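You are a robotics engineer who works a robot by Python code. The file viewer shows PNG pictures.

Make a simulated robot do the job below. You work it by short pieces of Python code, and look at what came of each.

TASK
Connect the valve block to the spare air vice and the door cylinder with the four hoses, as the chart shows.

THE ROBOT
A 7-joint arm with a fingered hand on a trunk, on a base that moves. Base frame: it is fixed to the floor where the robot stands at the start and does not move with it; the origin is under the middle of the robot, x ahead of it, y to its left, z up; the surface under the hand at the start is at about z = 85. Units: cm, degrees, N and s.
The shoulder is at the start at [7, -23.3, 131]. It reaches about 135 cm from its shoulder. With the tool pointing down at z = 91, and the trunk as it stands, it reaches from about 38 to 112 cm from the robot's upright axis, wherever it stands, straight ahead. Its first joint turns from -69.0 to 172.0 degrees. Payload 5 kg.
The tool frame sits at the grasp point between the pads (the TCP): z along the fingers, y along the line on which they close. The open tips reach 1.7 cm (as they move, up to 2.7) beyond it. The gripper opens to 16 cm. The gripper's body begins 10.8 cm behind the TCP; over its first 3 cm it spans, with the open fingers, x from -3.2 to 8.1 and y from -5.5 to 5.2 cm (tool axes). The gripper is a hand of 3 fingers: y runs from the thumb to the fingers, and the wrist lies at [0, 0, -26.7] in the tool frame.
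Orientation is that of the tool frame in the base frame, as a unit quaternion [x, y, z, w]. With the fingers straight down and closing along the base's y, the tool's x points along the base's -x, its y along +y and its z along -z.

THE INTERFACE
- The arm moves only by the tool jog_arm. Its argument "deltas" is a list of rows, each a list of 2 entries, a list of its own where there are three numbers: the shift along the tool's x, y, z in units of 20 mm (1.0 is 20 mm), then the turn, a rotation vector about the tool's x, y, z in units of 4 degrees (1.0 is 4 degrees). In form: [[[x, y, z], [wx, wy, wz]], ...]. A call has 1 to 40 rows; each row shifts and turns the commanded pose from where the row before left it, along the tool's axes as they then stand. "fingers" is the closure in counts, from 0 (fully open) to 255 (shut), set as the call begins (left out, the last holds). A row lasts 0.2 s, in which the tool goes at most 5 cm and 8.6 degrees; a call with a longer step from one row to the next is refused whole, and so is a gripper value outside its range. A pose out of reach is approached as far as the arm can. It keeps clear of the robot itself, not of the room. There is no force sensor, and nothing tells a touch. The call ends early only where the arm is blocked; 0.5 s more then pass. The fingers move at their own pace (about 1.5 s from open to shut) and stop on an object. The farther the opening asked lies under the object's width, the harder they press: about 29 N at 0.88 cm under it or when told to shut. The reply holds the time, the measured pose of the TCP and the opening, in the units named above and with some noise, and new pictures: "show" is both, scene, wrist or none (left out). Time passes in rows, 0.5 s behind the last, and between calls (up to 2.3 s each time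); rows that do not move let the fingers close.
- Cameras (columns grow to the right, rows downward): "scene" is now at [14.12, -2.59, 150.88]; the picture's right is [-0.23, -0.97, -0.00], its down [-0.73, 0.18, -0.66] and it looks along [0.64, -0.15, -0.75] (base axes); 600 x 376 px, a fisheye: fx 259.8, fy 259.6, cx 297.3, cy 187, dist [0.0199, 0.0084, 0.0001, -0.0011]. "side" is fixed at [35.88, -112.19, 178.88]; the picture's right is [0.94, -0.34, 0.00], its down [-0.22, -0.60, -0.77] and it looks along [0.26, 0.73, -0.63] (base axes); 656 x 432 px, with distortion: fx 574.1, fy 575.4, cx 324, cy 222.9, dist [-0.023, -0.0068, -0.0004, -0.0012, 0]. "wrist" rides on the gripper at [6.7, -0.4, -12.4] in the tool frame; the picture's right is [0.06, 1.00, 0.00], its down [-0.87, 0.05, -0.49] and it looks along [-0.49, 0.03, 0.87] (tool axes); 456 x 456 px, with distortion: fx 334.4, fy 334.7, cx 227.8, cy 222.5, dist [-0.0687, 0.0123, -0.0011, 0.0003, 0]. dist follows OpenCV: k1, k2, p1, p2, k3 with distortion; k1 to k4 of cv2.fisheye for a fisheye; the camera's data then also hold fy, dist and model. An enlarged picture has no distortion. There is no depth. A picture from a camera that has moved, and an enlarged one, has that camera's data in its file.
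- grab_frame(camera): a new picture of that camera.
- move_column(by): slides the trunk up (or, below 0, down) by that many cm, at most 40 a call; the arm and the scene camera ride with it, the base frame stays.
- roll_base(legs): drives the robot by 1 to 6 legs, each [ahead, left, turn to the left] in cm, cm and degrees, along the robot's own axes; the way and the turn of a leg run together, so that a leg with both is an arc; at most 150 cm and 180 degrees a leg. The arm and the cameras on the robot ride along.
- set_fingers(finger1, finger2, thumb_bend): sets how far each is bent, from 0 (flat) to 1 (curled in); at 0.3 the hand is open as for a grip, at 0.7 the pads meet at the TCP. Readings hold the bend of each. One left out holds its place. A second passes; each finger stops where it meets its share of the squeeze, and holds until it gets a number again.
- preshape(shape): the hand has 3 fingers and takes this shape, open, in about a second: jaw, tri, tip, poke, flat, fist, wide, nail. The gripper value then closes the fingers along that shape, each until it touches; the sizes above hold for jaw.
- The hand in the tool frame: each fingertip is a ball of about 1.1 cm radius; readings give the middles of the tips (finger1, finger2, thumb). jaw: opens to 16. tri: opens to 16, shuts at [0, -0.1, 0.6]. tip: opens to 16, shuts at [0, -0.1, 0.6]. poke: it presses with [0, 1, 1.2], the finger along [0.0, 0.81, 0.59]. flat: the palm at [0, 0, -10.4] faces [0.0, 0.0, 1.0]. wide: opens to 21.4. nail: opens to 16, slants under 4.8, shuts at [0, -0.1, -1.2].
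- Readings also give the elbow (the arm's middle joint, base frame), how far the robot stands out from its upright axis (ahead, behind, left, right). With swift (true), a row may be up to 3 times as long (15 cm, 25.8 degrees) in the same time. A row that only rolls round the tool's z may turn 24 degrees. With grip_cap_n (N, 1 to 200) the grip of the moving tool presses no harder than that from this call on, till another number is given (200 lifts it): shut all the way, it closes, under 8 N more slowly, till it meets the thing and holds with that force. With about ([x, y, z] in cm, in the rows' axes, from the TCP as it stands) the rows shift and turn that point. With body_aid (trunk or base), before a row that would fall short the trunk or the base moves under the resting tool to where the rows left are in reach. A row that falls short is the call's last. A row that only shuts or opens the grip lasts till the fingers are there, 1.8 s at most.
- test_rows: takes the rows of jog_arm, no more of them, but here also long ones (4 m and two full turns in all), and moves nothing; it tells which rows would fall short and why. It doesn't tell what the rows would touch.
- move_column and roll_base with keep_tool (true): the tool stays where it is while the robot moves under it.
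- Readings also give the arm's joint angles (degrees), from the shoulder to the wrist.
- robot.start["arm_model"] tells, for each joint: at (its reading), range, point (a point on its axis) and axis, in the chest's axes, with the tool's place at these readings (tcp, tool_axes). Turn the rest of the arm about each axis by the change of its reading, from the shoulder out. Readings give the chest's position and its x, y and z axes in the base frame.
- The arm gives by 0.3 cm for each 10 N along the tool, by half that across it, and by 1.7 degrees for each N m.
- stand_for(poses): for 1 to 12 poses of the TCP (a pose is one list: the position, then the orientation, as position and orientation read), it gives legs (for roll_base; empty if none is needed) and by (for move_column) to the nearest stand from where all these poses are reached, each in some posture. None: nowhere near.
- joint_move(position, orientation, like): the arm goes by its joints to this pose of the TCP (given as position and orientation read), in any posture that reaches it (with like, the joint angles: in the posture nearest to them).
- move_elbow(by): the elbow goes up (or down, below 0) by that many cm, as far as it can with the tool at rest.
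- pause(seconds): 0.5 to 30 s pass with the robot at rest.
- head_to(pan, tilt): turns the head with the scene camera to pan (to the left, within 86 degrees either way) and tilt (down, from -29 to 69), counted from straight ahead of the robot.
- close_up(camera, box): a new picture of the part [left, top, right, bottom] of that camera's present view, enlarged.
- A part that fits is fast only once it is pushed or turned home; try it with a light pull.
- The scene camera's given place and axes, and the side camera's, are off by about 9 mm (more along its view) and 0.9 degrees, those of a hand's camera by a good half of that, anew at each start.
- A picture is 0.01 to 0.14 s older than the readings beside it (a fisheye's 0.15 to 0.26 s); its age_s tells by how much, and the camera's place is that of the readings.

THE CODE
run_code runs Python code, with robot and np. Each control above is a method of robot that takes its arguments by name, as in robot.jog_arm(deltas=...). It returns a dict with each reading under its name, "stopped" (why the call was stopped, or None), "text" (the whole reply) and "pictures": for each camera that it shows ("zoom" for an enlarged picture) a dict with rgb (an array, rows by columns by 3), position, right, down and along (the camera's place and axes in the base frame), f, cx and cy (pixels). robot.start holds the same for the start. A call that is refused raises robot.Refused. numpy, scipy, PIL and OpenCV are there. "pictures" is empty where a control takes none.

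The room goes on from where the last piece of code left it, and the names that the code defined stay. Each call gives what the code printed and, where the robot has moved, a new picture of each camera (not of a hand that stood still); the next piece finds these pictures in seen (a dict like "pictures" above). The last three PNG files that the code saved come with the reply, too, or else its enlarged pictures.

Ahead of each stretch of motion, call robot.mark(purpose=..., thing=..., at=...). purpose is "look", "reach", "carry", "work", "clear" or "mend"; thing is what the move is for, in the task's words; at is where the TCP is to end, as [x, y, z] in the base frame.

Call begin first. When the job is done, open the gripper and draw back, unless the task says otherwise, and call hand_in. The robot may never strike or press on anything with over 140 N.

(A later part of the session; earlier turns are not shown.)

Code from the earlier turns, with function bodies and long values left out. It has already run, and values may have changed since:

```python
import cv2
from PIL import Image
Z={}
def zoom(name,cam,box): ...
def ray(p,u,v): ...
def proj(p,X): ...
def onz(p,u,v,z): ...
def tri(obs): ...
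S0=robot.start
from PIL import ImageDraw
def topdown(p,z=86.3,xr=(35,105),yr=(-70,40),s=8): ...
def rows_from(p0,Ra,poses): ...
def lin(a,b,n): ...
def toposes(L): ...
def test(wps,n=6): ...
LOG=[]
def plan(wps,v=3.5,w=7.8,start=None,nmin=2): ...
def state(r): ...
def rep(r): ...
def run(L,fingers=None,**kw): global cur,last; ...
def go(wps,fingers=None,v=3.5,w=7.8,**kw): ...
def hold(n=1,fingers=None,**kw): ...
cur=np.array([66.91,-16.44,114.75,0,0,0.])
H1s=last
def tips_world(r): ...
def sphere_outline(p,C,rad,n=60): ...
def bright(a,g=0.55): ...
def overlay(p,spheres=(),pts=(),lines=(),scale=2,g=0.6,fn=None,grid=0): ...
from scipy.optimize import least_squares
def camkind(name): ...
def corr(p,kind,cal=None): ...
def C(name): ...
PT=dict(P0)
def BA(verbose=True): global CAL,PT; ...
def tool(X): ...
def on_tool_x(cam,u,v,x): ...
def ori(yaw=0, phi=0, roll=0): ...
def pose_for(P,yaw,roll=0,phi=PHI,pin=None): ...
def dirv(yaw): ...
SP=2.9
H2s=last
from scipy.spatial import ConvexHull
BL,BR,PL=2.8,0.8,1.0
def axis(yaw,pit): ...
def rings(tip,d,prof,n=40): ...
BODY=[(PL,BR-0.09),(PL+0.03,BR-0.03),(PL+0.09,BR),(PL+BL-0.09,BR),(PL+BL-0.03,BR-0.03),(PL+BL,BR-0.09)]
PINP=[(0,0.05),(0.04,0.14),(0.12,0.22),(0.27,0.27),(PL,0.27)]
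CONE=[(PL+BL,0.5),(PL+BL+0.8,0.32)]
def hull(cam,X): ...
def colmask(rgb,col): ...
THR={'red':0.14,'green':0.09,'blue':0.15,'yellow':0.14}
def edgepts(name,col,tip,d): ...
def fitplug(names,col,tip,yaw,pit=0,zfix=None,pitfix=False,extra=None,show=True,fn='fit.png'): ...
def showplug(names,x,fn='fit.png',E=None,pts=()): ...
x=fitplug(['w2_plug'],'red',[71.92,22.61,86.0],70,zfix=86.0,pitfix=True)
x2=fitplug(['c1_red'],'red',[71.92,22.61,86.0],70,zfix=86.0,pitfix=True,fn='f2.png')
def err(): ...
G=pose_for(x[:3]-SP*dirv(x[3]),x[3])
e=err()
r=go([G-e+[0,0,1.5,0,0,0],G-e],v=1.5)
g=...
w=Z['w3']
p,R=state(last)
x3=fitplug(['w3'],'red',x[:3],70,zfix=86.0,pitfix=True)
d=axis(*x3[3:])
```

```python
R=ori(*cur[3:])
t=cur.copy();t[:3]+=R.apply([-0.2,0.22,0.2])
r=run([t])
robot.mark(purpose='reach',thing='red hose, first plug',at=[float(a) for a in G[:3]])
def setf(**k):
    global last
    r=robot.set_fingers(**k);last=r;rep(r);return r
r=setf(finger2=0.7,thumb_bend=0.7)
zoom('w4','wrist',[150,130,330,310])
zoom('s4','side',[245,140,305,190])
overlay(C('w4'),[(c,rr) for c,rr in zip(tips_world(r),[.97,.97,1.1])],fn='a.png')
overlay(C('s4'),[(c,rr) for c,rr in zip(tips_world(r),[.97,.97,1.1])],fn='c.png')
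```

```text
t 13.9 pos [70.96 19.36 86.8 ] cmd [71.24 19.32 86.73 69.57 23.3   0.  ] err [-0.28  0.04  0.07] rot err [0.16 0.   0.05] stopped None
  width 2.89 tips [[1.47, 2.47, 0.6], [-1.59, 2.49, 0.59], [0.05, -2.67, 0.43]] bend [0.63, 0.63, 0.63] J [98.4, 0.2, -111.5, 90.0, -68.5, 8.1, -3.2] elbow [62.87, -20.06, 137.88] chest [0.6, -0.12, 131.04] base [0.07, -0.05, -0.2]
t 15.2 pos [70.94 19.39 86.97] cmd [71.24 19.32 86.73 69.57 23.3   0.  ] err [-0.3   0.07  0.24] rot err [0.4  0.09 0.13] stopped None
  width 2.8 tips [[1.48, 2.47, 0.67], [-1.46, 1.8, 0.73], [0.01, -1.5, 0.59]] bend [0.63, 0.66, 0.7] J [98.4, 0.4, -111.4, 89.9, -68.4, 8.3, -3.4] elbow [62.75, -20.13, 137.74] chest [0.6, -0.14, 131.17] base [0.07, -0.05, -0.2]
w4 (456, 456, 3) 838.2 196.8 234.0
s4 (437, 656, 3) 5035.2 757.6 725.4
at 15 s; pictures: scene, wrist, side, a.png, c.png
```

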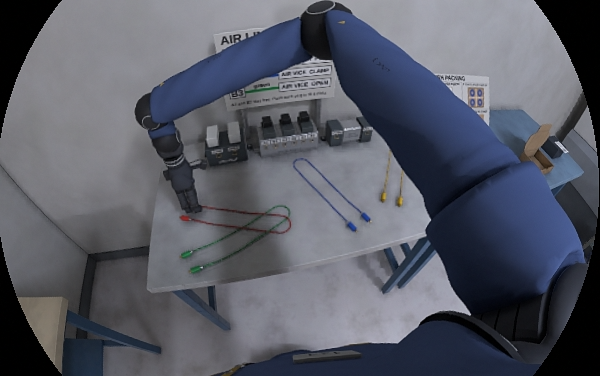

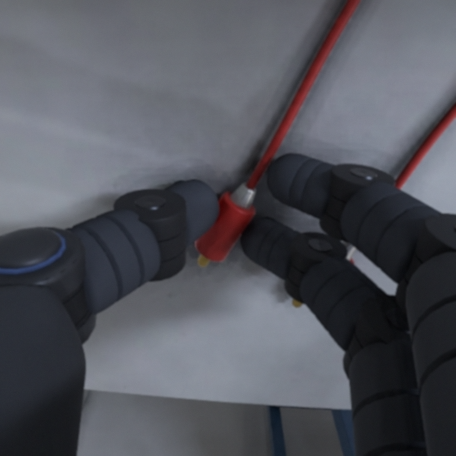

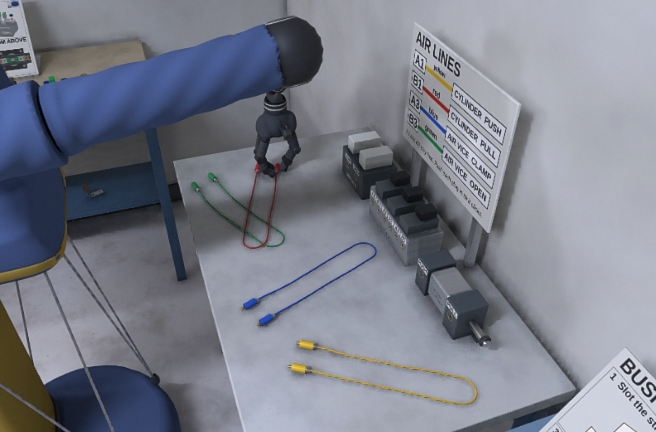

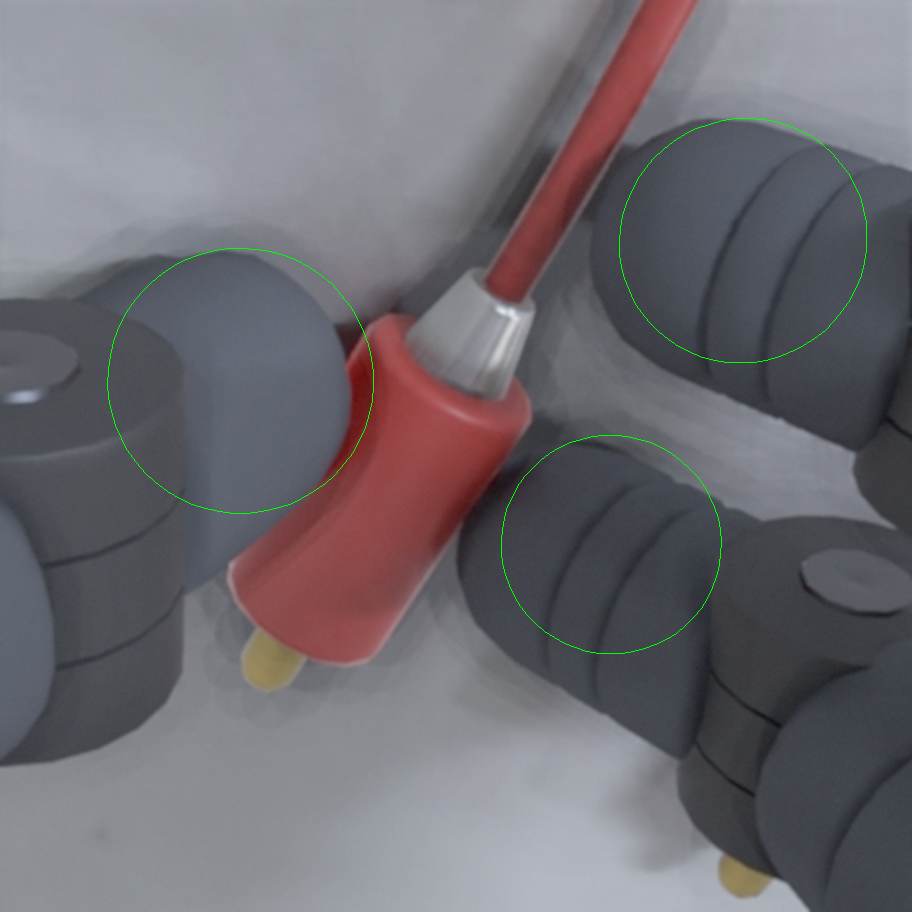

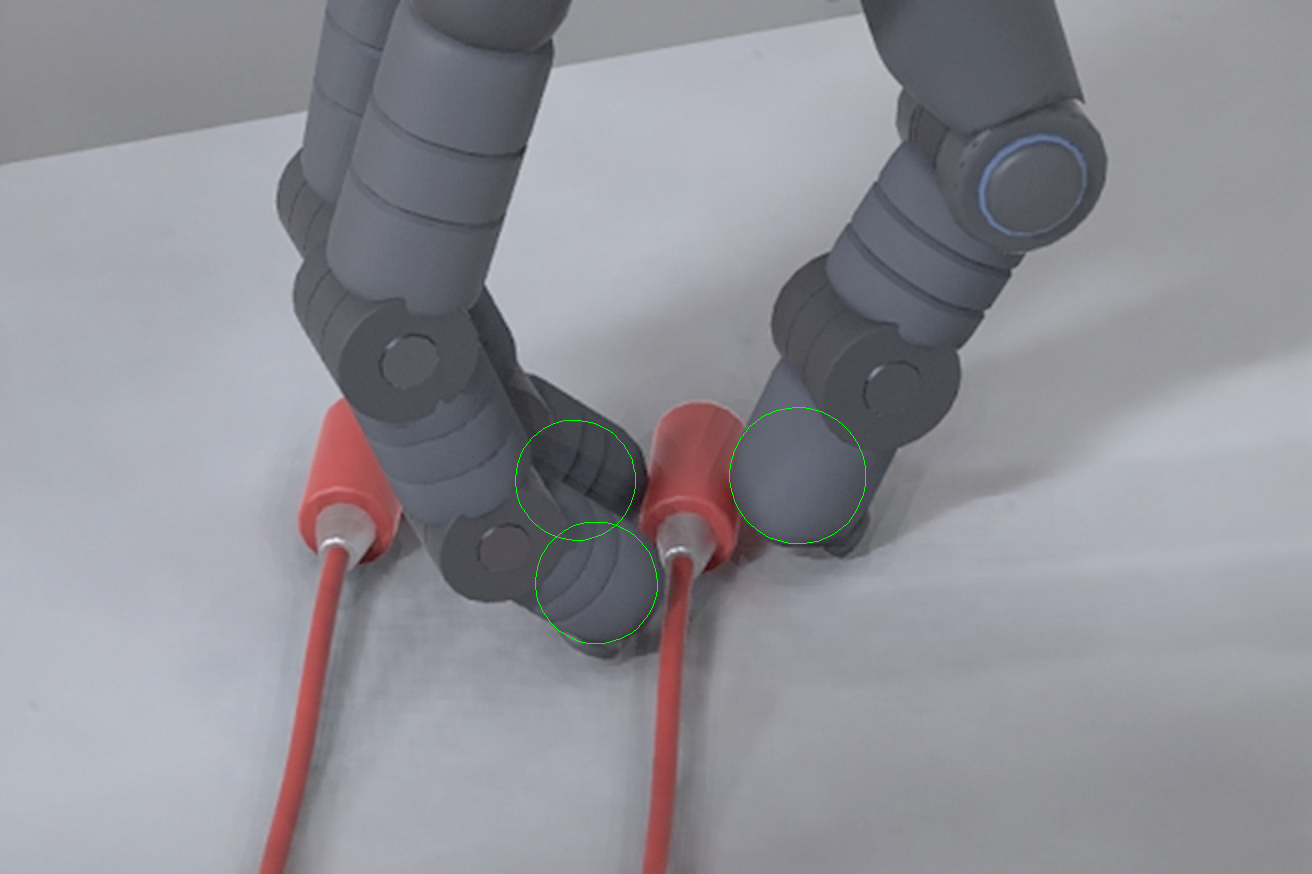

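```python
r=setf(finger2=0.76,thumb_bend=0.76)
print(r['text'])
zoom('w5','wrist',[150,130,330,310])
```

```text
t 16.3 pos [70.96 19.37 86.94] cmd [71.24 19.32 86.73 69.57 23.3   0.  ] err [-0.28  0.05  0.21] rot err [ 0.32  0.17 -0.03] stopped None
  width 2.0 tips [[1.5, 2.65, 0.71], [-1.46, 1.8, 0.73], [0.0, -0.54, 0.04]] bend [0.62, 0.66, 0.72] J [98.4, 0.3, -111.4, 89.9, -68.4, 8.3, -3.3] elbow [62.77, -20.11, 138.19] chest [0.61, -0.14, 131.17] base [0.07, -0.05, -0.2]
clock: 16.3
position: [70.96, 19.37, 86.94]
orientation: [0.724, -0.689, -0.003, -0.001]
width: 2.0
shape: fingers
bend: [0.62, 0.66, 0.72]
fingertips: [[1.5, 2.65, 0.71], [-1.46, 1.8, 0.73], [0.0, -0.54, 0.04]]
joint angles: [98.4, 0.3, -111.4, 89.9, -68.4, 8.3, -3.3]
elbow: [62.77, -20.11, 138.19]
trunk travel left (down, up): [-70.0, 24.0]
robot x, y, heading: [0.07, -0.05, -0.2]
stands out: [77.8, 28.0, 28.0, 31.3]
chest position: [0.61, -0.14, 131.17]
chest axes: [[1.0, 0.0, -0.0045], [0.0, 1.0, 0.0012], [0.0045, -0.0012, 1.0]]
head pan, tilt: [-13.5, 48.2]
w5 (456, 456, 3) 838.2 196.8 234.0
at 16 s; pictures: scene, wrist, side, 072_zoom.png
```

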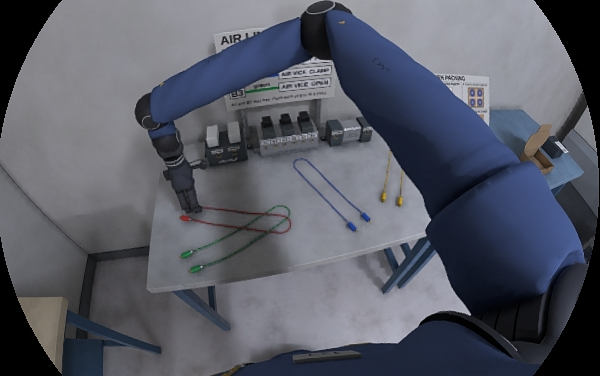

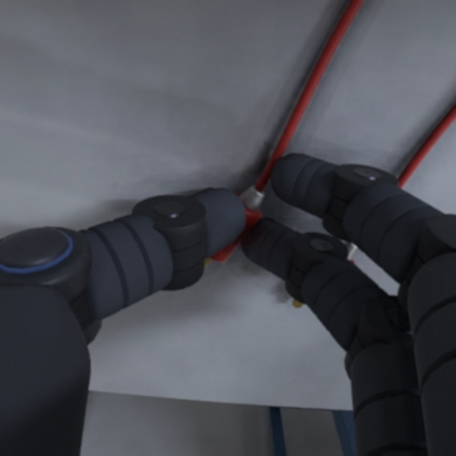

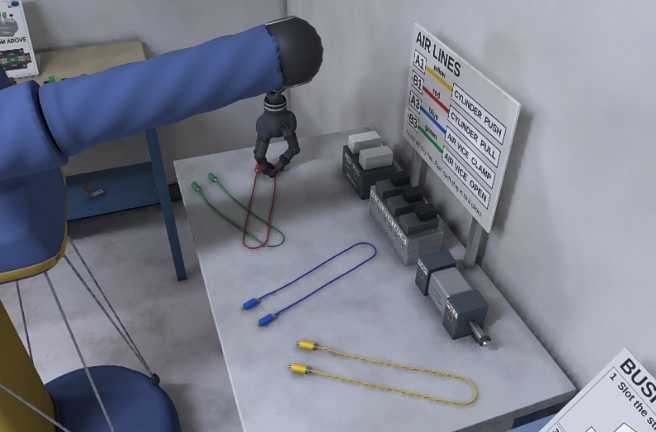

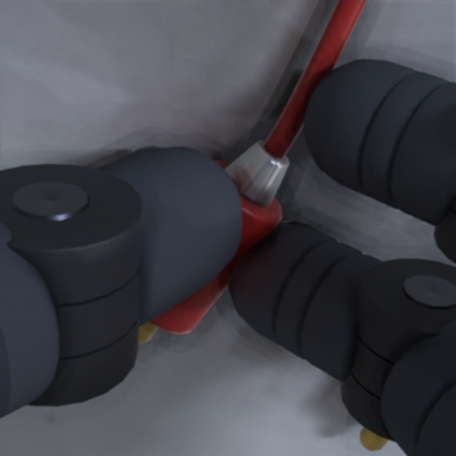

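```python
robot.mark(purpose='mend',thing='red hose, first plug',at=[float(a) for a in G[:3]])
r=setf(finger1=0.61,finger2=0.63,thumb_bend=0.63)
# fixed camera-in-tool transform, averaged over the readings so far
def cam_in_tool(w,r):
    p,R=state(r);return R.inv().apply(w['position']-p),R.inv().apply(np.array([w['right'],w['down'],w['along']]))
zoom('w6','wrist',[150,130,330,310])
print(cam_in_tool(Z['w6'],r))
x6=fitplug(['w6'],'red',x[:3],70,zfix=86.0,pitfix=True);print(x6)
p,R=state(r);d=axis(*x6[3:]);print('pinch in tool',R.inv().apply(x6[:3]-SP*d-p),R.inv().apply(d))
```

```text
t 17.6 pos [70.8  19.37 87.04] cmd [71.24 19.32 86.73 69.57 23.3   0.  ] err [-0.44  0.05  0.31] rot err [0.39 0.42 0.21] stopped None
  width 3.82 tips [[1.46, 2.86, 0.73], [-1.56, 2.01, 0.88], [0.01, -2.27, 0.18]] bend [0.61, 0.64, 0.62] J [98.4, 0.4, -111.3, 89.8, -68.5, 8.7, -3.6] elbow [62.73, -20.33, 137.89] chest [0.55, -0.16, 131.18] base [0.07, -0.05, -0.2]
w6 (456, 456, 3) 838.2 196.8 234.0
(array([  6.69,  -0.45, -12.55]), array([[ 0.06,  1.  , -0.  ],
       [-0.87,  0.05, -0.49],
       [-0.49,  0.03,  0.87]]))
[71.74 22.82 86.   66.64  0.  ]
pinch in tool [-0.79  0.16  1.05] [-0.9  -0.45  0.  ]
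at 18 s; pictures: scene, wrist, side, fit.png
```

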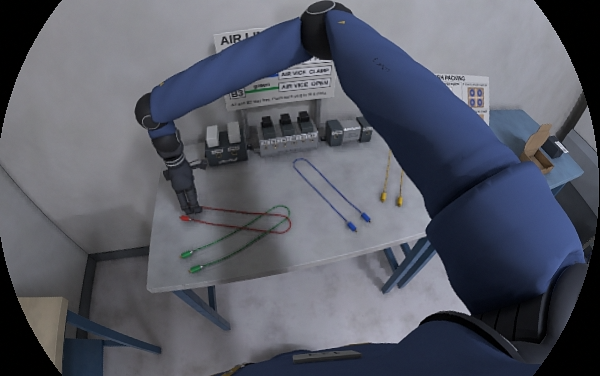

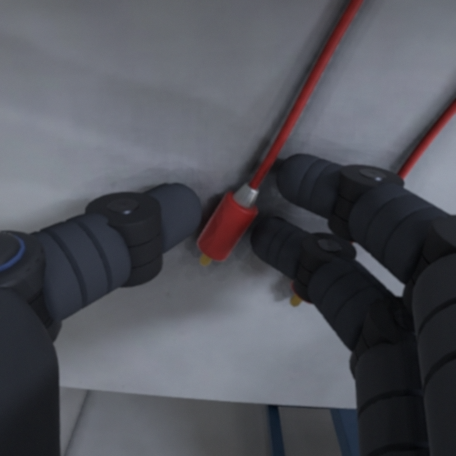

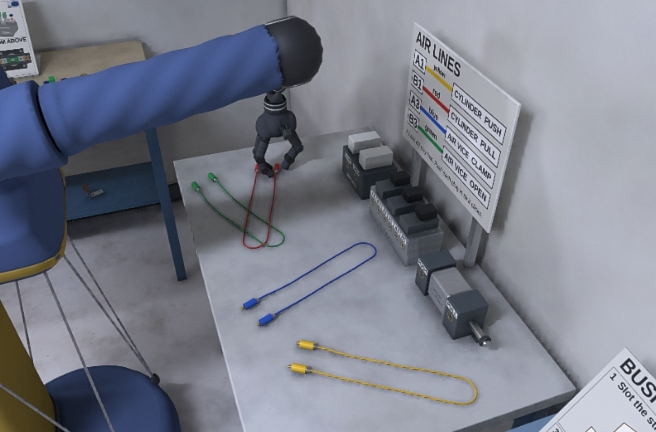

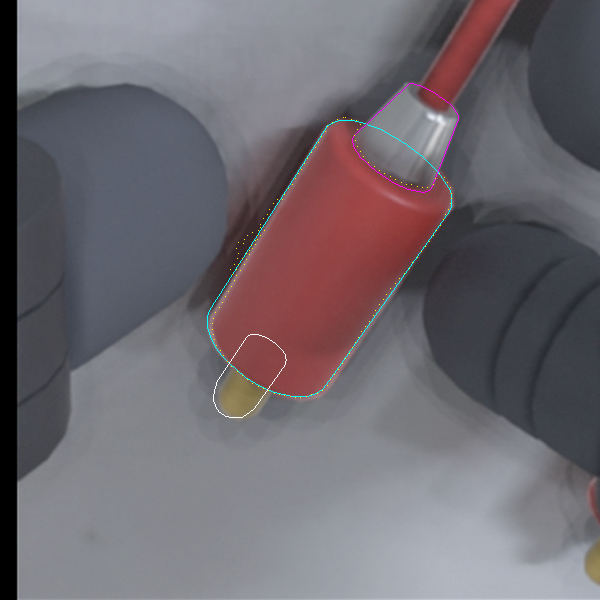

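```python
CT=np.array([6.71,-0.38,-12.41])
R=ori(*cur[3:])
t=cur.copy();t[:3]+=R.apply([-0.1,0.48,0]);t[2]=86.9;t[3]=66.8;t[5]=3
r=run([ (cur+t)/2+[0,0,0.15,0,0,0],t])
zoom('w7','wrist',[150,130,330,310])
print(cam_in_tool(Z['w7'],r)[0])
x7=fitplug(['w7'],'red',x[:3],67,zfix=86.0,pitfix=True);print(x7)
p,R=state(r);d=axis(*x7[3:]);print('pinch in tool',R.inv().apply(x7[:3]-SP*d-p),R.inv().apply(d))
r=setf(finger2=0.7,thumb_bend=0.7)
zoom('w8','wrist',[150,130,330,310])
Image.fromarray(bright(Z['w8']['rgb'])).save('a.png')
```

```text
t 18.5 pos [70.39 19.46 87.01] cmd [70.76 19.4  86.9  66.8  23.3   3.  ] err [-0.37  0.06  0.11] rot err [-0.04 -0.    0.23] stopped None
  width 4.04 tips [[1.46, 2.79, 0.54], [-1.41, 2.44, 0.7], [-0.01, -2.5, 0.38]] bend [0.61, 0.63, 0.63] J [97.6, 0.8, -110.4, 89.1, -68.9, 10.4, -1.8] elbow [62.95, -20.59, 136.99] chest [0.62, -0.25, 131.07] base [0.07, -0.05, -0.2]
w7 (456, 456, 3) 838.2 196.8 234.0
[  6.56  -0.43 -12.46]
[72.05 22.86 86.   65.97  0.  ]
pinch in tool [-0.73 -0.53  1.  ] [-0.91 -0.41 -0.  ]
t 19.8 pos [70.4  19.43 86.98] cmd [70.76 19.4  86.9  66.8  23.3   3.  ] err [-0.36  0.03  0.08] rot err [-0.04 -0.    0.23] stopped None
  width 3.61 tips [[1.46, 2.79, 0.54], [-1.6, 0.44, 0.36], [-0.04, -2.07, 0.31]] bend [0.61, 0.72, 0.64] J [97.6, 0.9, -110.5, 89.1, -68.8, 10.4, -1.9] elbow [62.95, -20.59, 136.99] chest [0.62, -0.25, 131.06] base [0.07, -0.05, -0.2]
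w8 (456, 456, 3) 838.2 196.8 234.0
at 20 s; pictures: scene, wrist, side, fit.png, a.png
```

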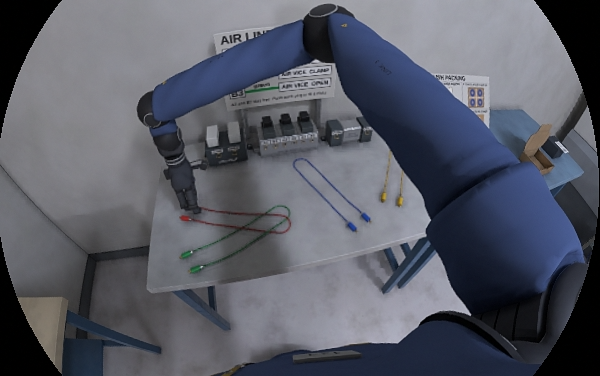

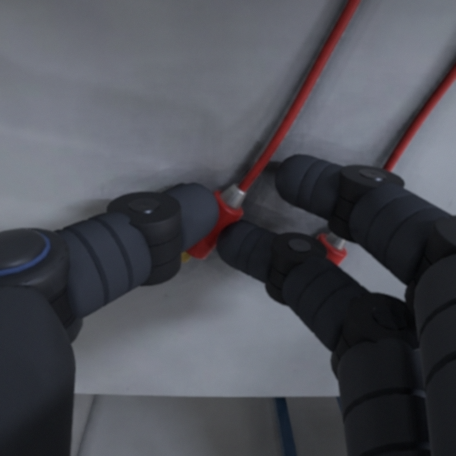

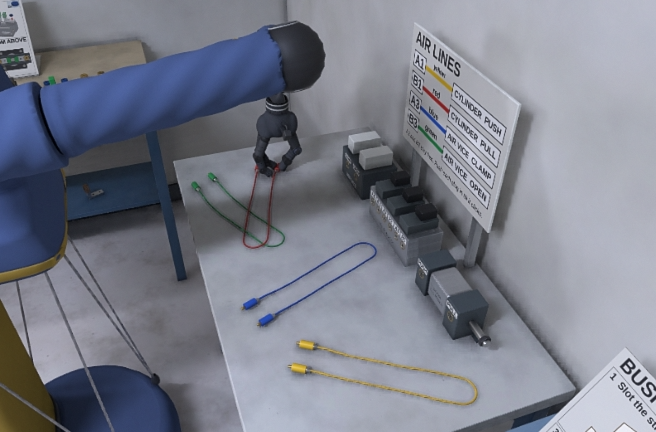

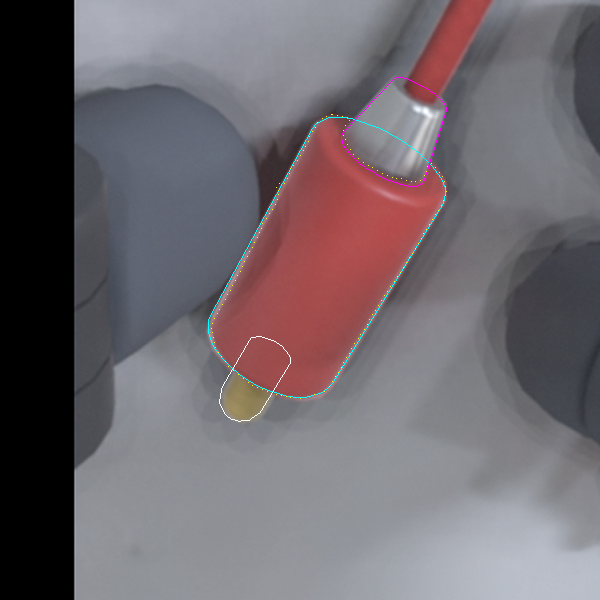

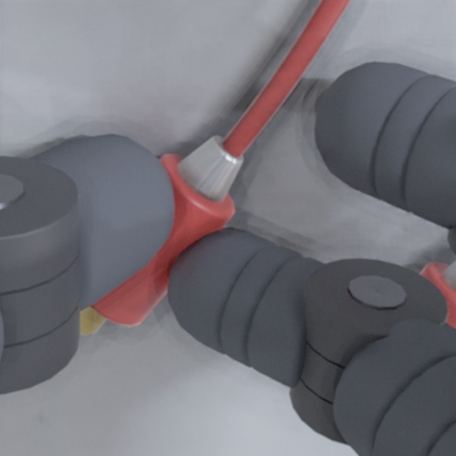

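```python
zoom('s8','side',[250,145,300,185])
zoom('c8','scene',[170,185,220,235])
overlay(C('s8'),[(c,rr) for c,rr in zip(tips_world(last),[.97,.97,1.1])],fn='c.png')
overlay(C('c8'),[(c,rr) for c,rr in zip(tips_world(last),[.97,.97,1.1])],fn='b.png',scale=1)
x8=fitplug(['w8'],'red',x7[:3],58,zfix=86.0,pitfix=True,show=False);print(x8)
showplug(['w8','s8','c8'],x8)
p,R=state(last);d=axis(*x8[3:]);print('pinch in tool',R.inv().apply(x8[:3]-SP*d-p),R.inv().apply(d))
```

```text
s8 (437, 656, 3) 6291.4 864.8 851.8
c8 (600, 600, 3) 2238.2 1242.5 82.5
[70.47 23.29 86.   86.84  0.  ]
pinch in tool [-0.95  0.04  1.  ] [-1.   -0.06  0.02]
at 20 s; pictures: c.png, b.png, fit.png
```

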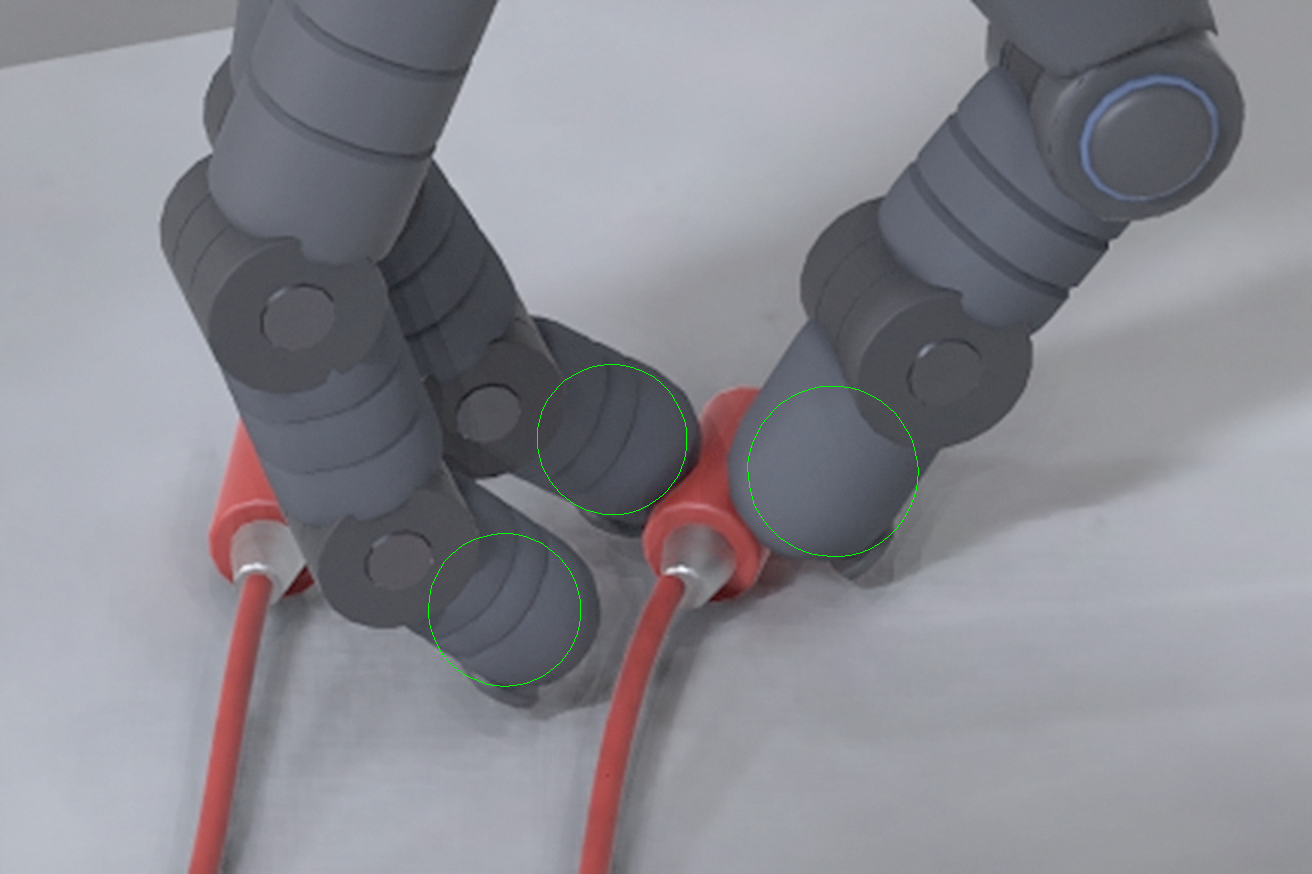

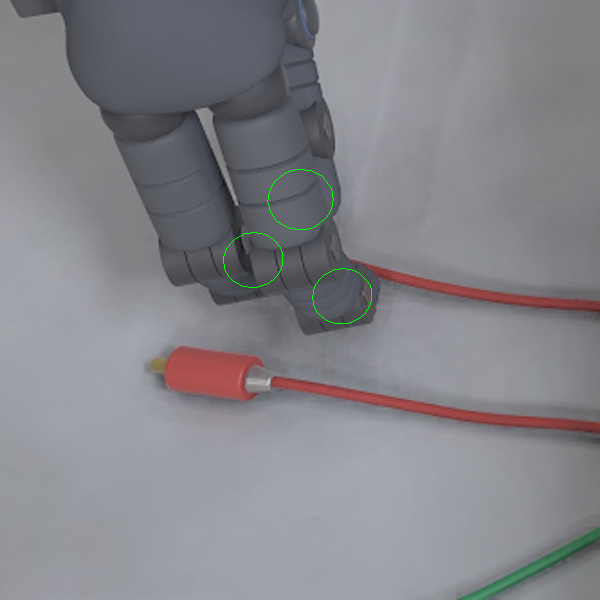

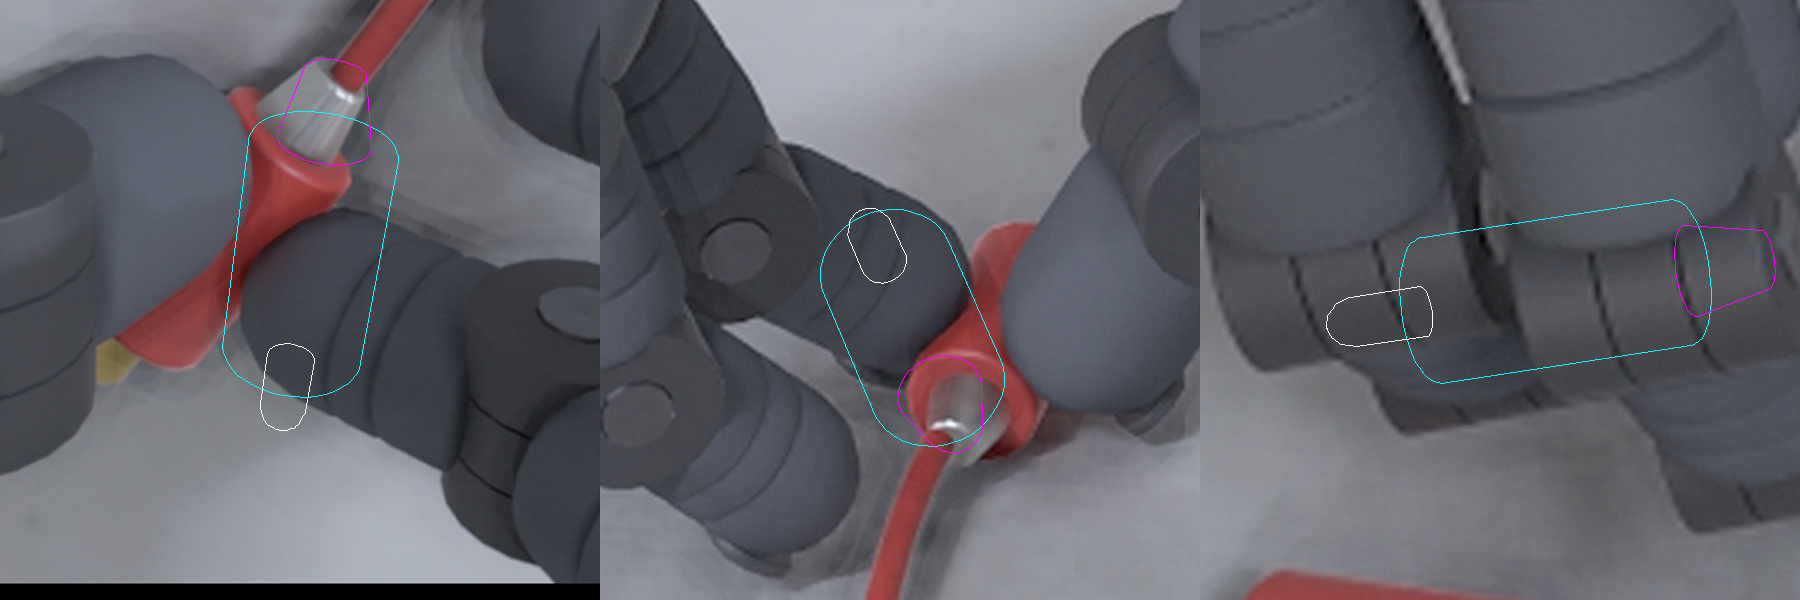

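```python
r=hold(1,fingers=205)
print(r['shape'])
zoom('w9','wrist',[140,130,320,310])
print(cam_in_tool(Z['w9'],r)[0])
x9=fitplug(['w9'],'red',x7[:3],60,zfix=86.0,pitfix=True);print(x9)
def in_tool(name,x):
    # plug pose in the tool frame through the camera's fixed mounting
    w=Z[name];Mw=np.array([w['right'],w['down'],w['along']]).T
    A=MCT@Mw.T
    return A@(x[:3]-w['position'])+CT, A@axis(x[3],x[4])
Ms=[]
for n,rr in [('w1_plug',H1s),('w2_plug',H2s),('w9',last)]:
    Ms.append(cam_in_tool(Z[n],rr)[1].T)
U,_,Vt=np.linalg.svd(np.mean(Ms,0));MCT=U@Vt;print(np.round(MCT,4).tolist())
tp,d=in_tool('w9',x9);print('pinch',tp-SP*d,'phi',np.degrees(np.arctan2(-d[1],-d[0])))
```

```text
t 21.6 pos [70.37 19.44 87.03] cmd [70.76 19.4  86.9  66.8  23.3   3.  ] err [-0.39  0.04  0.13] rot err [-0.29 -0.08  0.07] stopped None
  width 3.29 tips [[1.47, 2.51, 0.59], [-1.47, 2.78, 0.61], [0.01, -2.8, 0.54]] bend [0.62, 0.62, 0.62] J [97.6, 0.9, -110.5, 89.1, -68.9, 10.4, -1.8] elbow [62.89, -20.69, 137.37] chest [0.61, -0.25, 131.08] base [0.07, -0.05, -0.2]
tip
w9 (456, 456, 3) 838.2 222.4 234.0
[  6.73  -0.72 -12.36]
[72.38 22.55 86.   60.82  0.  ]
[[0.0631, -0.8691, -0.4906], [0.998, 0.0547, 0.0314], [-0.0004, -0.4916, 0.8708]]
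pinch [-0.55 -0.35  0.98] phi 29.421069717785645
at 22 s; pictures: scene, wrist, side, fit.png
```

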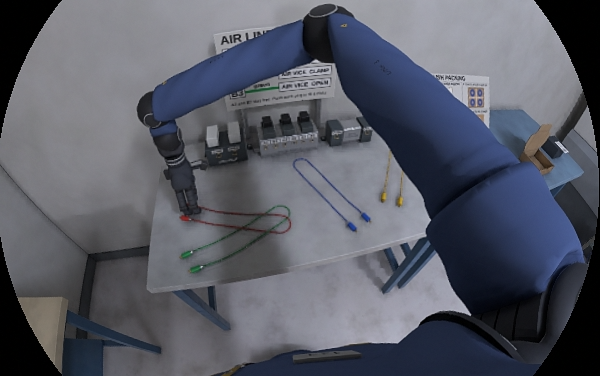

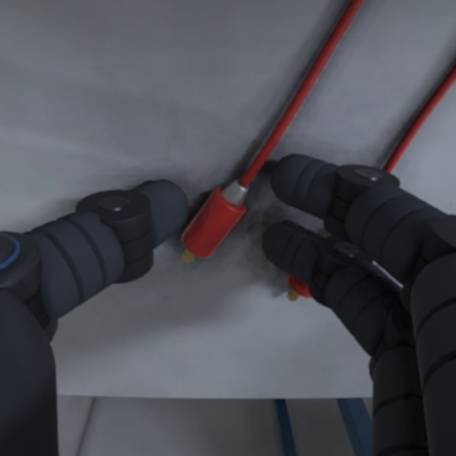

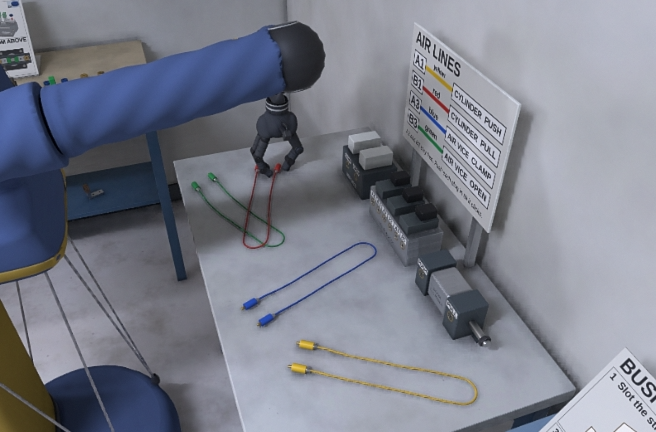

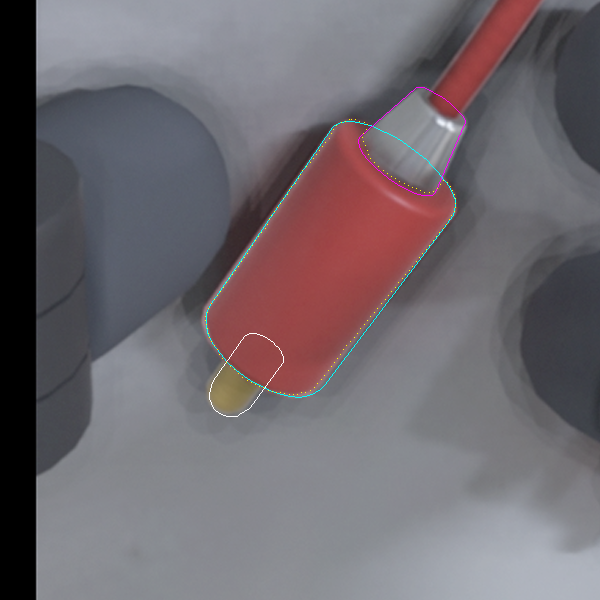

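```python
CT=np.array([6.70,-0.40,-12.40])
def tie(name,r):
    p,R=state(r);w=dict(Z[name]);M=R.as_matrix()@MCT
    w['position']=p+R.apply(CT);w['right'],w['down'],w['along']=M.T;w['tcp']=(p,R);Z[name]=w
for n in ['w_valve','w_vice','w_cyl']: tie(n,S0)
for n in ['w1_plug','w1_all','w1_plug2']: tie(n,H1s)
tie('w2_plug',H2s);tie('w9',last)
for n,i in [('w3',2)]: tie(n,LOG[i][1])
_zoom=zoom
def zoom(name,cam,box):
    r=robot.close_up(camera=cam,box=box);Z[name]=r['pictures']['zoom']
    if cam=='wrist': tie(name,last)
    return Z[name]
BA()
for n in ['w2_plug','w3']: print(n,fitplug([n],'red',x[:3],70,zfix=PT['r1back'][2],pitfix=True,show=False))
x9=fitplug(['w9'],'red',x9[:3],60,zfix=PT['r1back'][2],pitfix=True);print(x9)
tp,d=in_tool('w9',x9);print('pinch',tp-SP*d,'phi',np.degrees(np.arctan2(-d[1],-d[0])))
overlay(C('w9'),[(c,rr) for c,rr in zip(tips_world(last),[.97,.97,1.1])],fn='a.png')
```

```text
known w1_all [-0.1   0.06]
known w1_all [0.01 0.05]
known w1_all [ 0.01 -0.07]
known c1_hand [-0.04  0.05]
known c1_hand [-0.09 -0.1 ]
known s1_hand [-0.05  0.07]
known s1_hand [ 0.09 -0.1 ]
known s_hand [ 0.15 -0.  ]
known s_hand [0.05 0.05]
known s_hand [0.07 0.09]
{'scene': array([-0.38, -0.35,  0.33, -0.43,  0.21,  0.73]), 'side': array([-0.02,  0.05,  0.6 , -0.3 ,  0.31,  0.08]), 'wrist': array([-0.07,  0.03,  0.87,  0.18,  0.19, -0.07])} 16.688974987441426
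A1 [87.66 -8.35 90.12] [0.12 0.11 0.12]
B1 [ 87.6  -11.84  90.11] [0.11 0.1  0.12]
A2 [ 87.55 -15.33  90.1 ] [0.11 0.1  0.12]
B2 [ 87.49 -18.8   90.1 ] [0.11 0.09 0.12]
A3 [ 87.41 -22.3   90.11] [0.11 0.09 0.12]
B3 [ 87.35 -25.77  90.13] [0.11 0.09 0.12]
CLAMP [87.96  9.3  90.13] [0.14 0.16 0.12]
OPEN [87.85  3.34 90.12] [0.13 0.14 0.12]
PUSH [ 87.13 -35.51  90.13] [0.11 0.1  0.12]
PULL [ 86.9  -48.47  90.13] [0.13 0.12 0.12]
y1tip [ 56.48 -40.79  86.01] [0.08 0.08 0.1 ]
y1back [ 60.25 -43.43  86.06] [0.08 0.09 0.11]
y2tip [ 53.2  -45.58  85.98] [0.08 0.1  0.1 ]
y2back [ 56.98 -48.22  86.03] [0.09 0.1  0.1 ]
b1tip [ 48.31 -28.2   86.01] [0.05 0.05 0.09]
b1back [ 52.6  -26.64  86.03] [0.05 0.05 0.1 ]
b2tip [ 50.29 -33.68  86.02] [0.06 0.06 0.1 ]
b2back [ 54.57 -32.11  86.01] [0.05 0.05 0.1 ]
r1back [70.33 18.26 86.01] [0.14 0.17 0.11]
r2back [64.91 20.45 86.01] [0.14 0.18 0.11]
g1back [53.08 19.95 86.06] [0.13 0.18 0.11]
g2back [47.72 17.14 86.05] [0.12 0.18 0.11]
w2_plug [71.86 22.75 86.01 69.6  -0.  ]
w3 [71.92 22.68 86.01 70.19 -0.  ]
[72.05 22.49 86.01 60.96 -0.  ]
pinch [-0.49 -0.32  1.01] phi 29.1853478704962
at 22 s; pictures: fit.png, a.png
```

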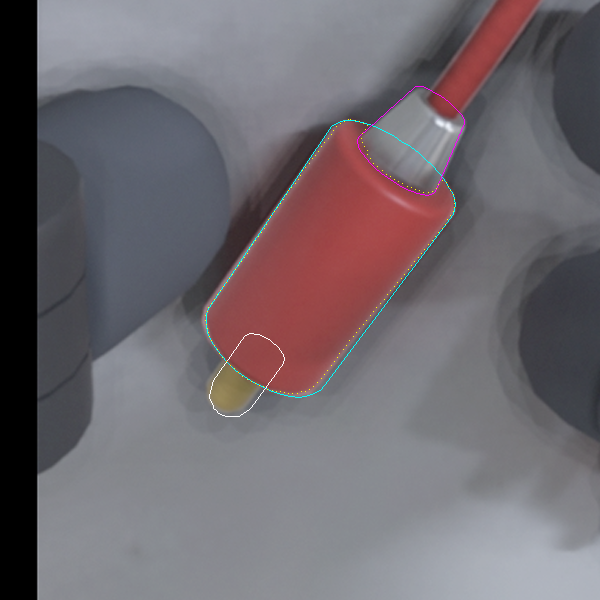

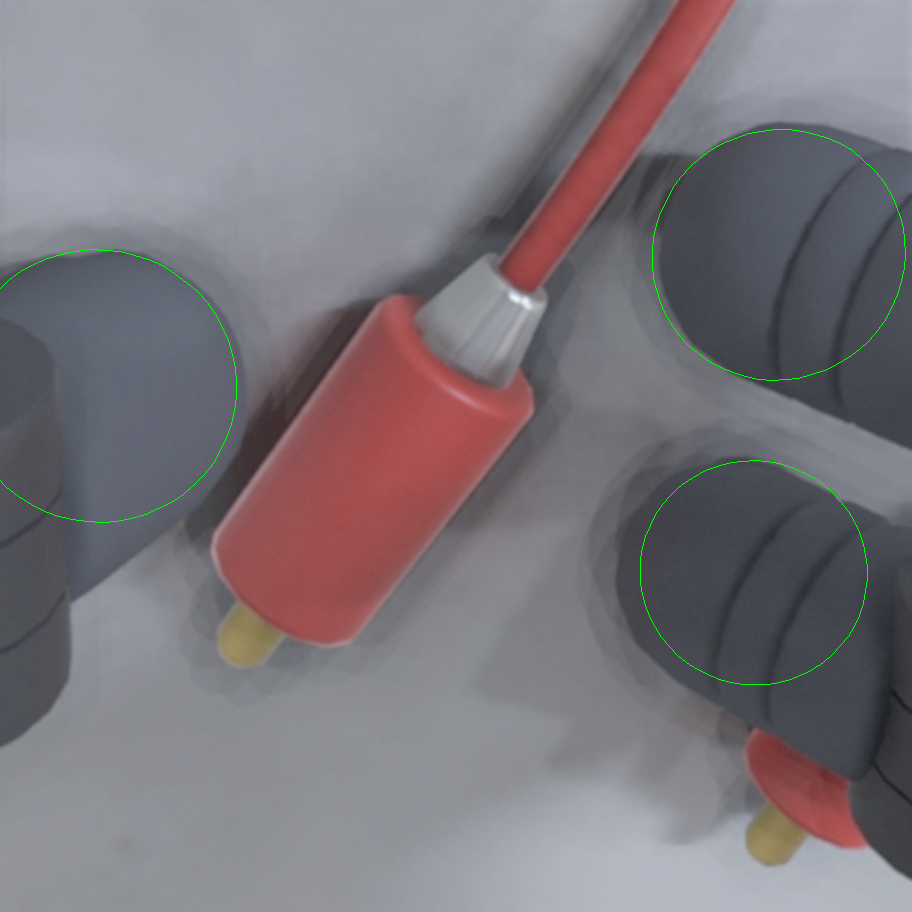

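```python
PHI=24.0;PIN=np.array([-0.75,0.03,0.8]);ZP=86.01
def pose_for(P,yaw,roll=0,phi=None,pin=None):
    phi=PHI if phi is None else phi
    R=ori(yaw,phi,roll);return np.r_[np.array(P)-R.apply(PIN if pin is None else pin),yaw,phi,roll]
G=pose_for(x9[:3]-SP*dirv(x9[3]),x9[3],roll=2.5);print(G)
e=np.array([-0.37,0.04,0.05,0,0,0])
t=G-e
r=run([t+[0,0,0.25,0,0,0],t+[0,0,-0.1,0,0,0]])
zoom('w10','wrist',[150,130,330,310])
x10=fitplug(['w10'],'red',x9[:3],60,zfix=ZP,pitfix=True);print(x10)
tp,d=in_tool('w10',x10);print('pinch',tp-SP*d,'phi',np.degrees(np.arctan2(-d[1],-d[0])))
```

```text
[70.64 19.18 86.79 60.96 24.    2.5 ]
t 22.4 pos [70.86 19.22 86.98] cmd [71.01 19.14 86.64 60.96 24.    2.5 ] err [-0.15  0.08  0.34] rot err [ 0.01 -0.29  0.  ] stopped None
  width 3.23 tips [[1.47, 2.51, 0.59], [-1.46, 2.56, 0.66], [0.01, -2.8, 0.54]] bend [0.62, 0.62, 0.62] J [97.1, 1.4, -109.8, 89.3, -69.3, 9.0, 3.2] elbow [62.87, -21.32, 136.61] chest [0.6, -0.23, 131.1] base [0.07, -0.05, -0.2]
[72.18 22.42 86.01 60.81 -0.  ]
pinch [-0.64  0.12  0.99] phi 24.16805833918129
at 22 s; pictures: scene, wrist, side, fit.png
```

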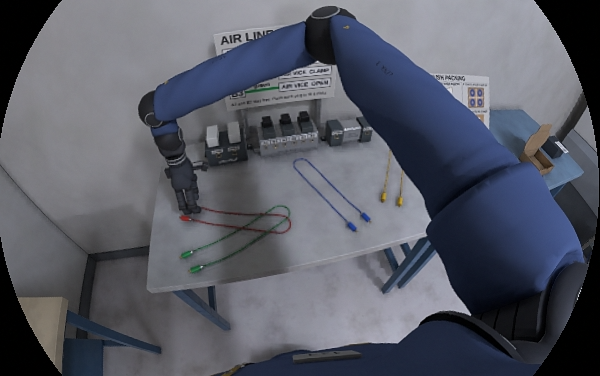

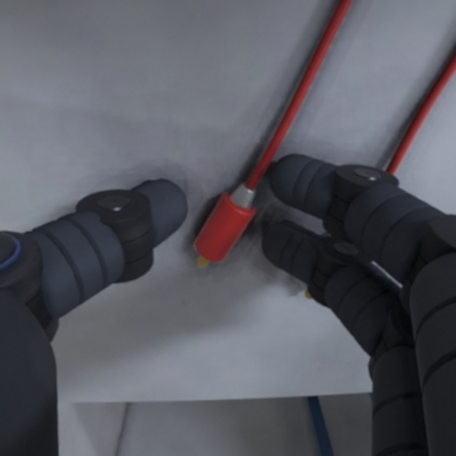

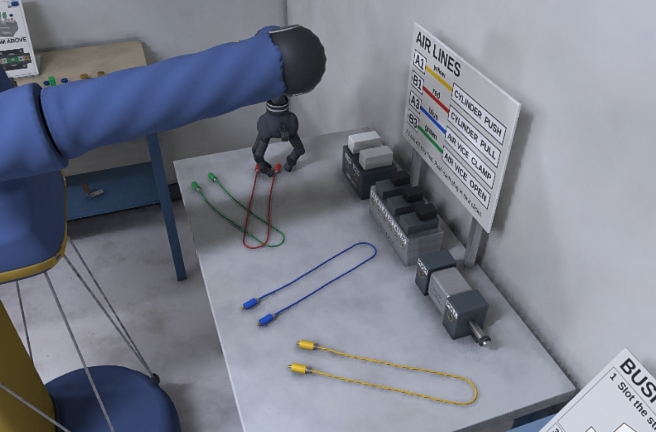

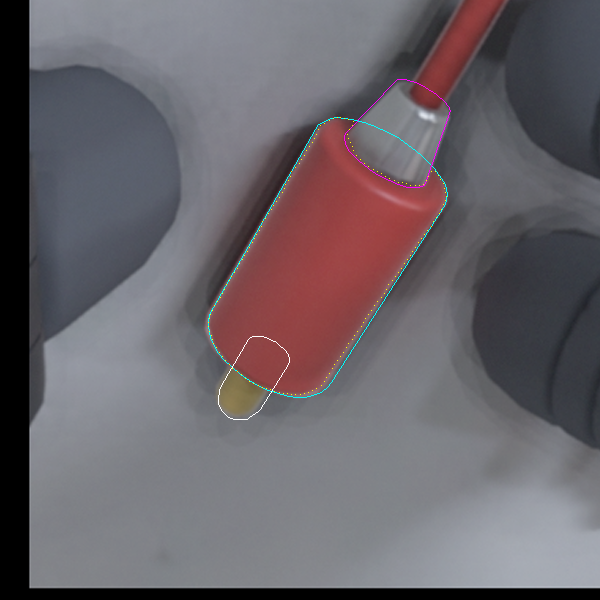

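```python
robot.mark(purpose='reach',thing='red hose, first plug',at=[float(a) for a in G[:3]])
r=setf(finger2=0.695,thumb_bend=0.695)
zoom('w11','wrist',[150,130,330,310])
zoom('s11','side',[250,145,300,185])
overlay(C('w11'),[(c,rr) for c,rr in zip(tips_world(last),[.97,.97,1.1])],fn='a.png')
overlay(C('s11'),[(c,rr) for c,rr in zip(tips_world(last),[.97,.97,1.1])],fn='c.png',scale=1)
```

```text
t 23.7 pos [70.82 19.21 87.16] cmd [71.01 19.14 86.64 60.96 24.    2.5 ] err [-0.19  0.07  0.52] rot err [ 0.15 -0.62 -0.08] stopped None
  width 3.05 tips [[1.47, 2.51, 0.59], [-1.46, 1.24, 0.64], [-0.02, -1.65, 0.71]] bend [0.62, 0.69, 0.69] J [97.3, 1.3, -109.8, 89.3, -69.3, 8.8, 3.3] elbow [63.39, -20.98, 137.15] chest [0.59, -0.25, 131.09] base [0.07, -0.05, -0.2]
at 24 s; pictures: scene, wrist, side, a.png, c.png
```

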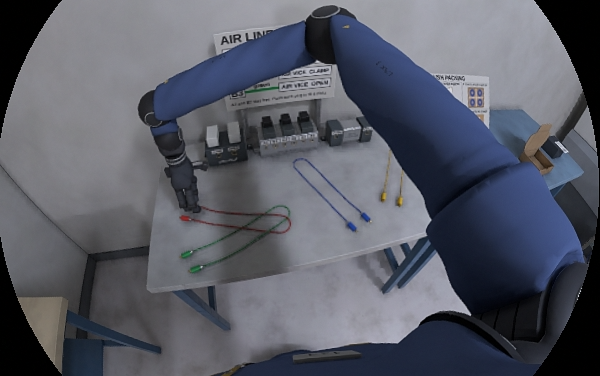

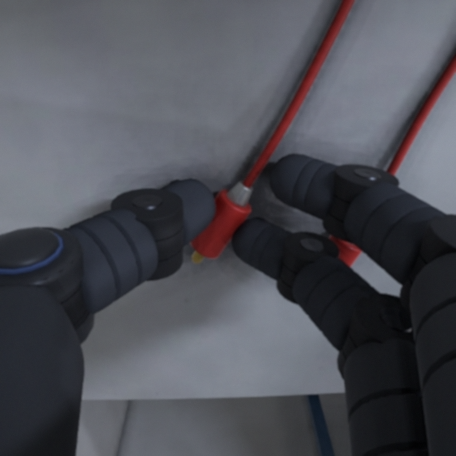

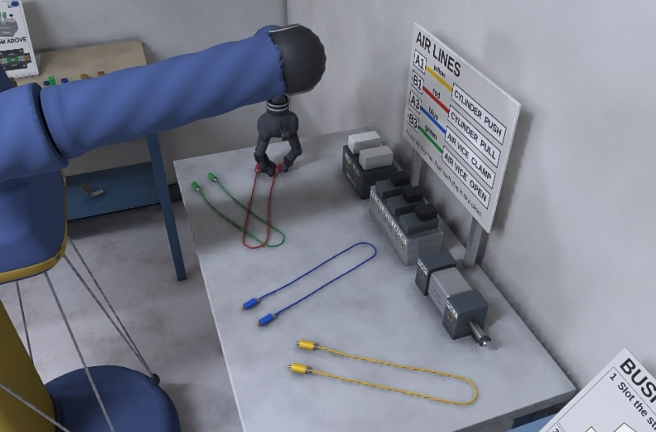

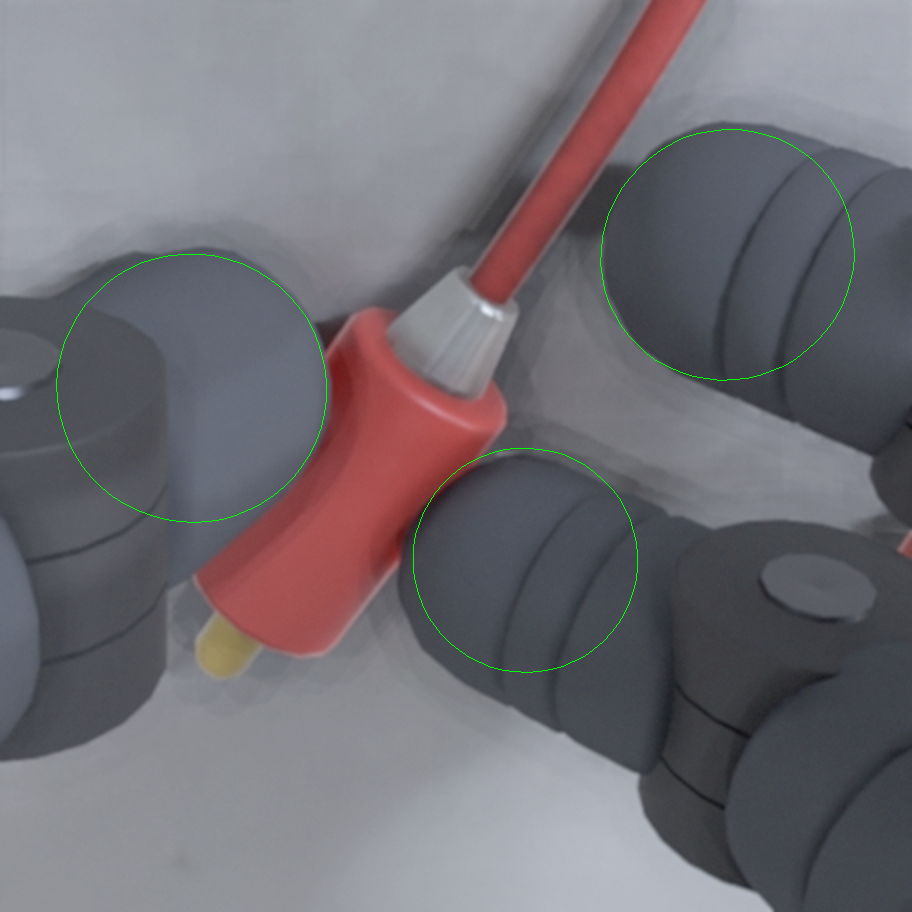

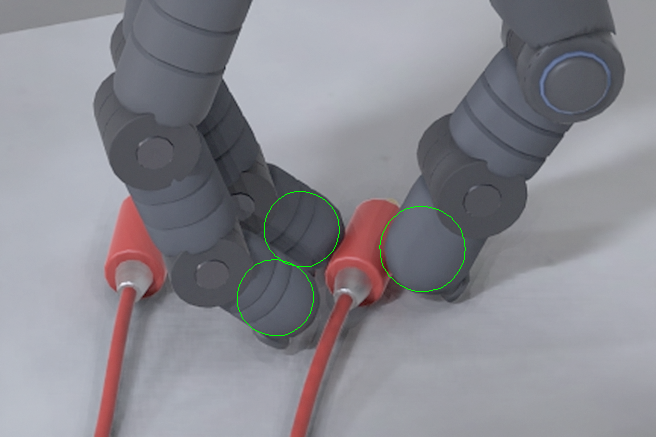

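```python
robot.mark(purpose='carry',thing='red hose, first plug to CYLINDER PULL',at=[84.2,-48.5,91])
r=go([cur+[0,-0.5,4.5,0,0,0]],v=1.2)
zoom('w12','wrist',[150,130,330,310])
zoom('s12','side',[250,135,300,175])
overlay(C('w12'),[(c,rr) for c,rr in zip(tips_world(last),[.97,.97,1.1])],fn='a.png')
overlay(C('s12'),[(c,rr) for c,rr in zip(tips_world(last),[.97,.97,1.1])],fn='c.png',scale=1)
```

```text
t 26.1 pos [70.81 18.62 91.2 ] cmd [71.01 18.64 91.14 60.96 24.    2.5 ] err [-0.2  -0.02  0.06] rot err [0.18 0.02 0.  ] stopped None
  width 2.91 tips [[1.47, 2.51, 0.59], [-1.51, 1.1, 0.62], [0.01, -1.52, 0.72]] bend [0.62, 0.7, 0.7] J [99.6, 2.6, -107.6, 91.0, -71.4, 11.2, 3.6] elbow [62.84, -22.2, 139.5] chest [0.59, -0.28, 131.16] base [0.07, -0.05, -0.2]
at 26 s; pictures: scene, wrist, side, a.png, c.png
```

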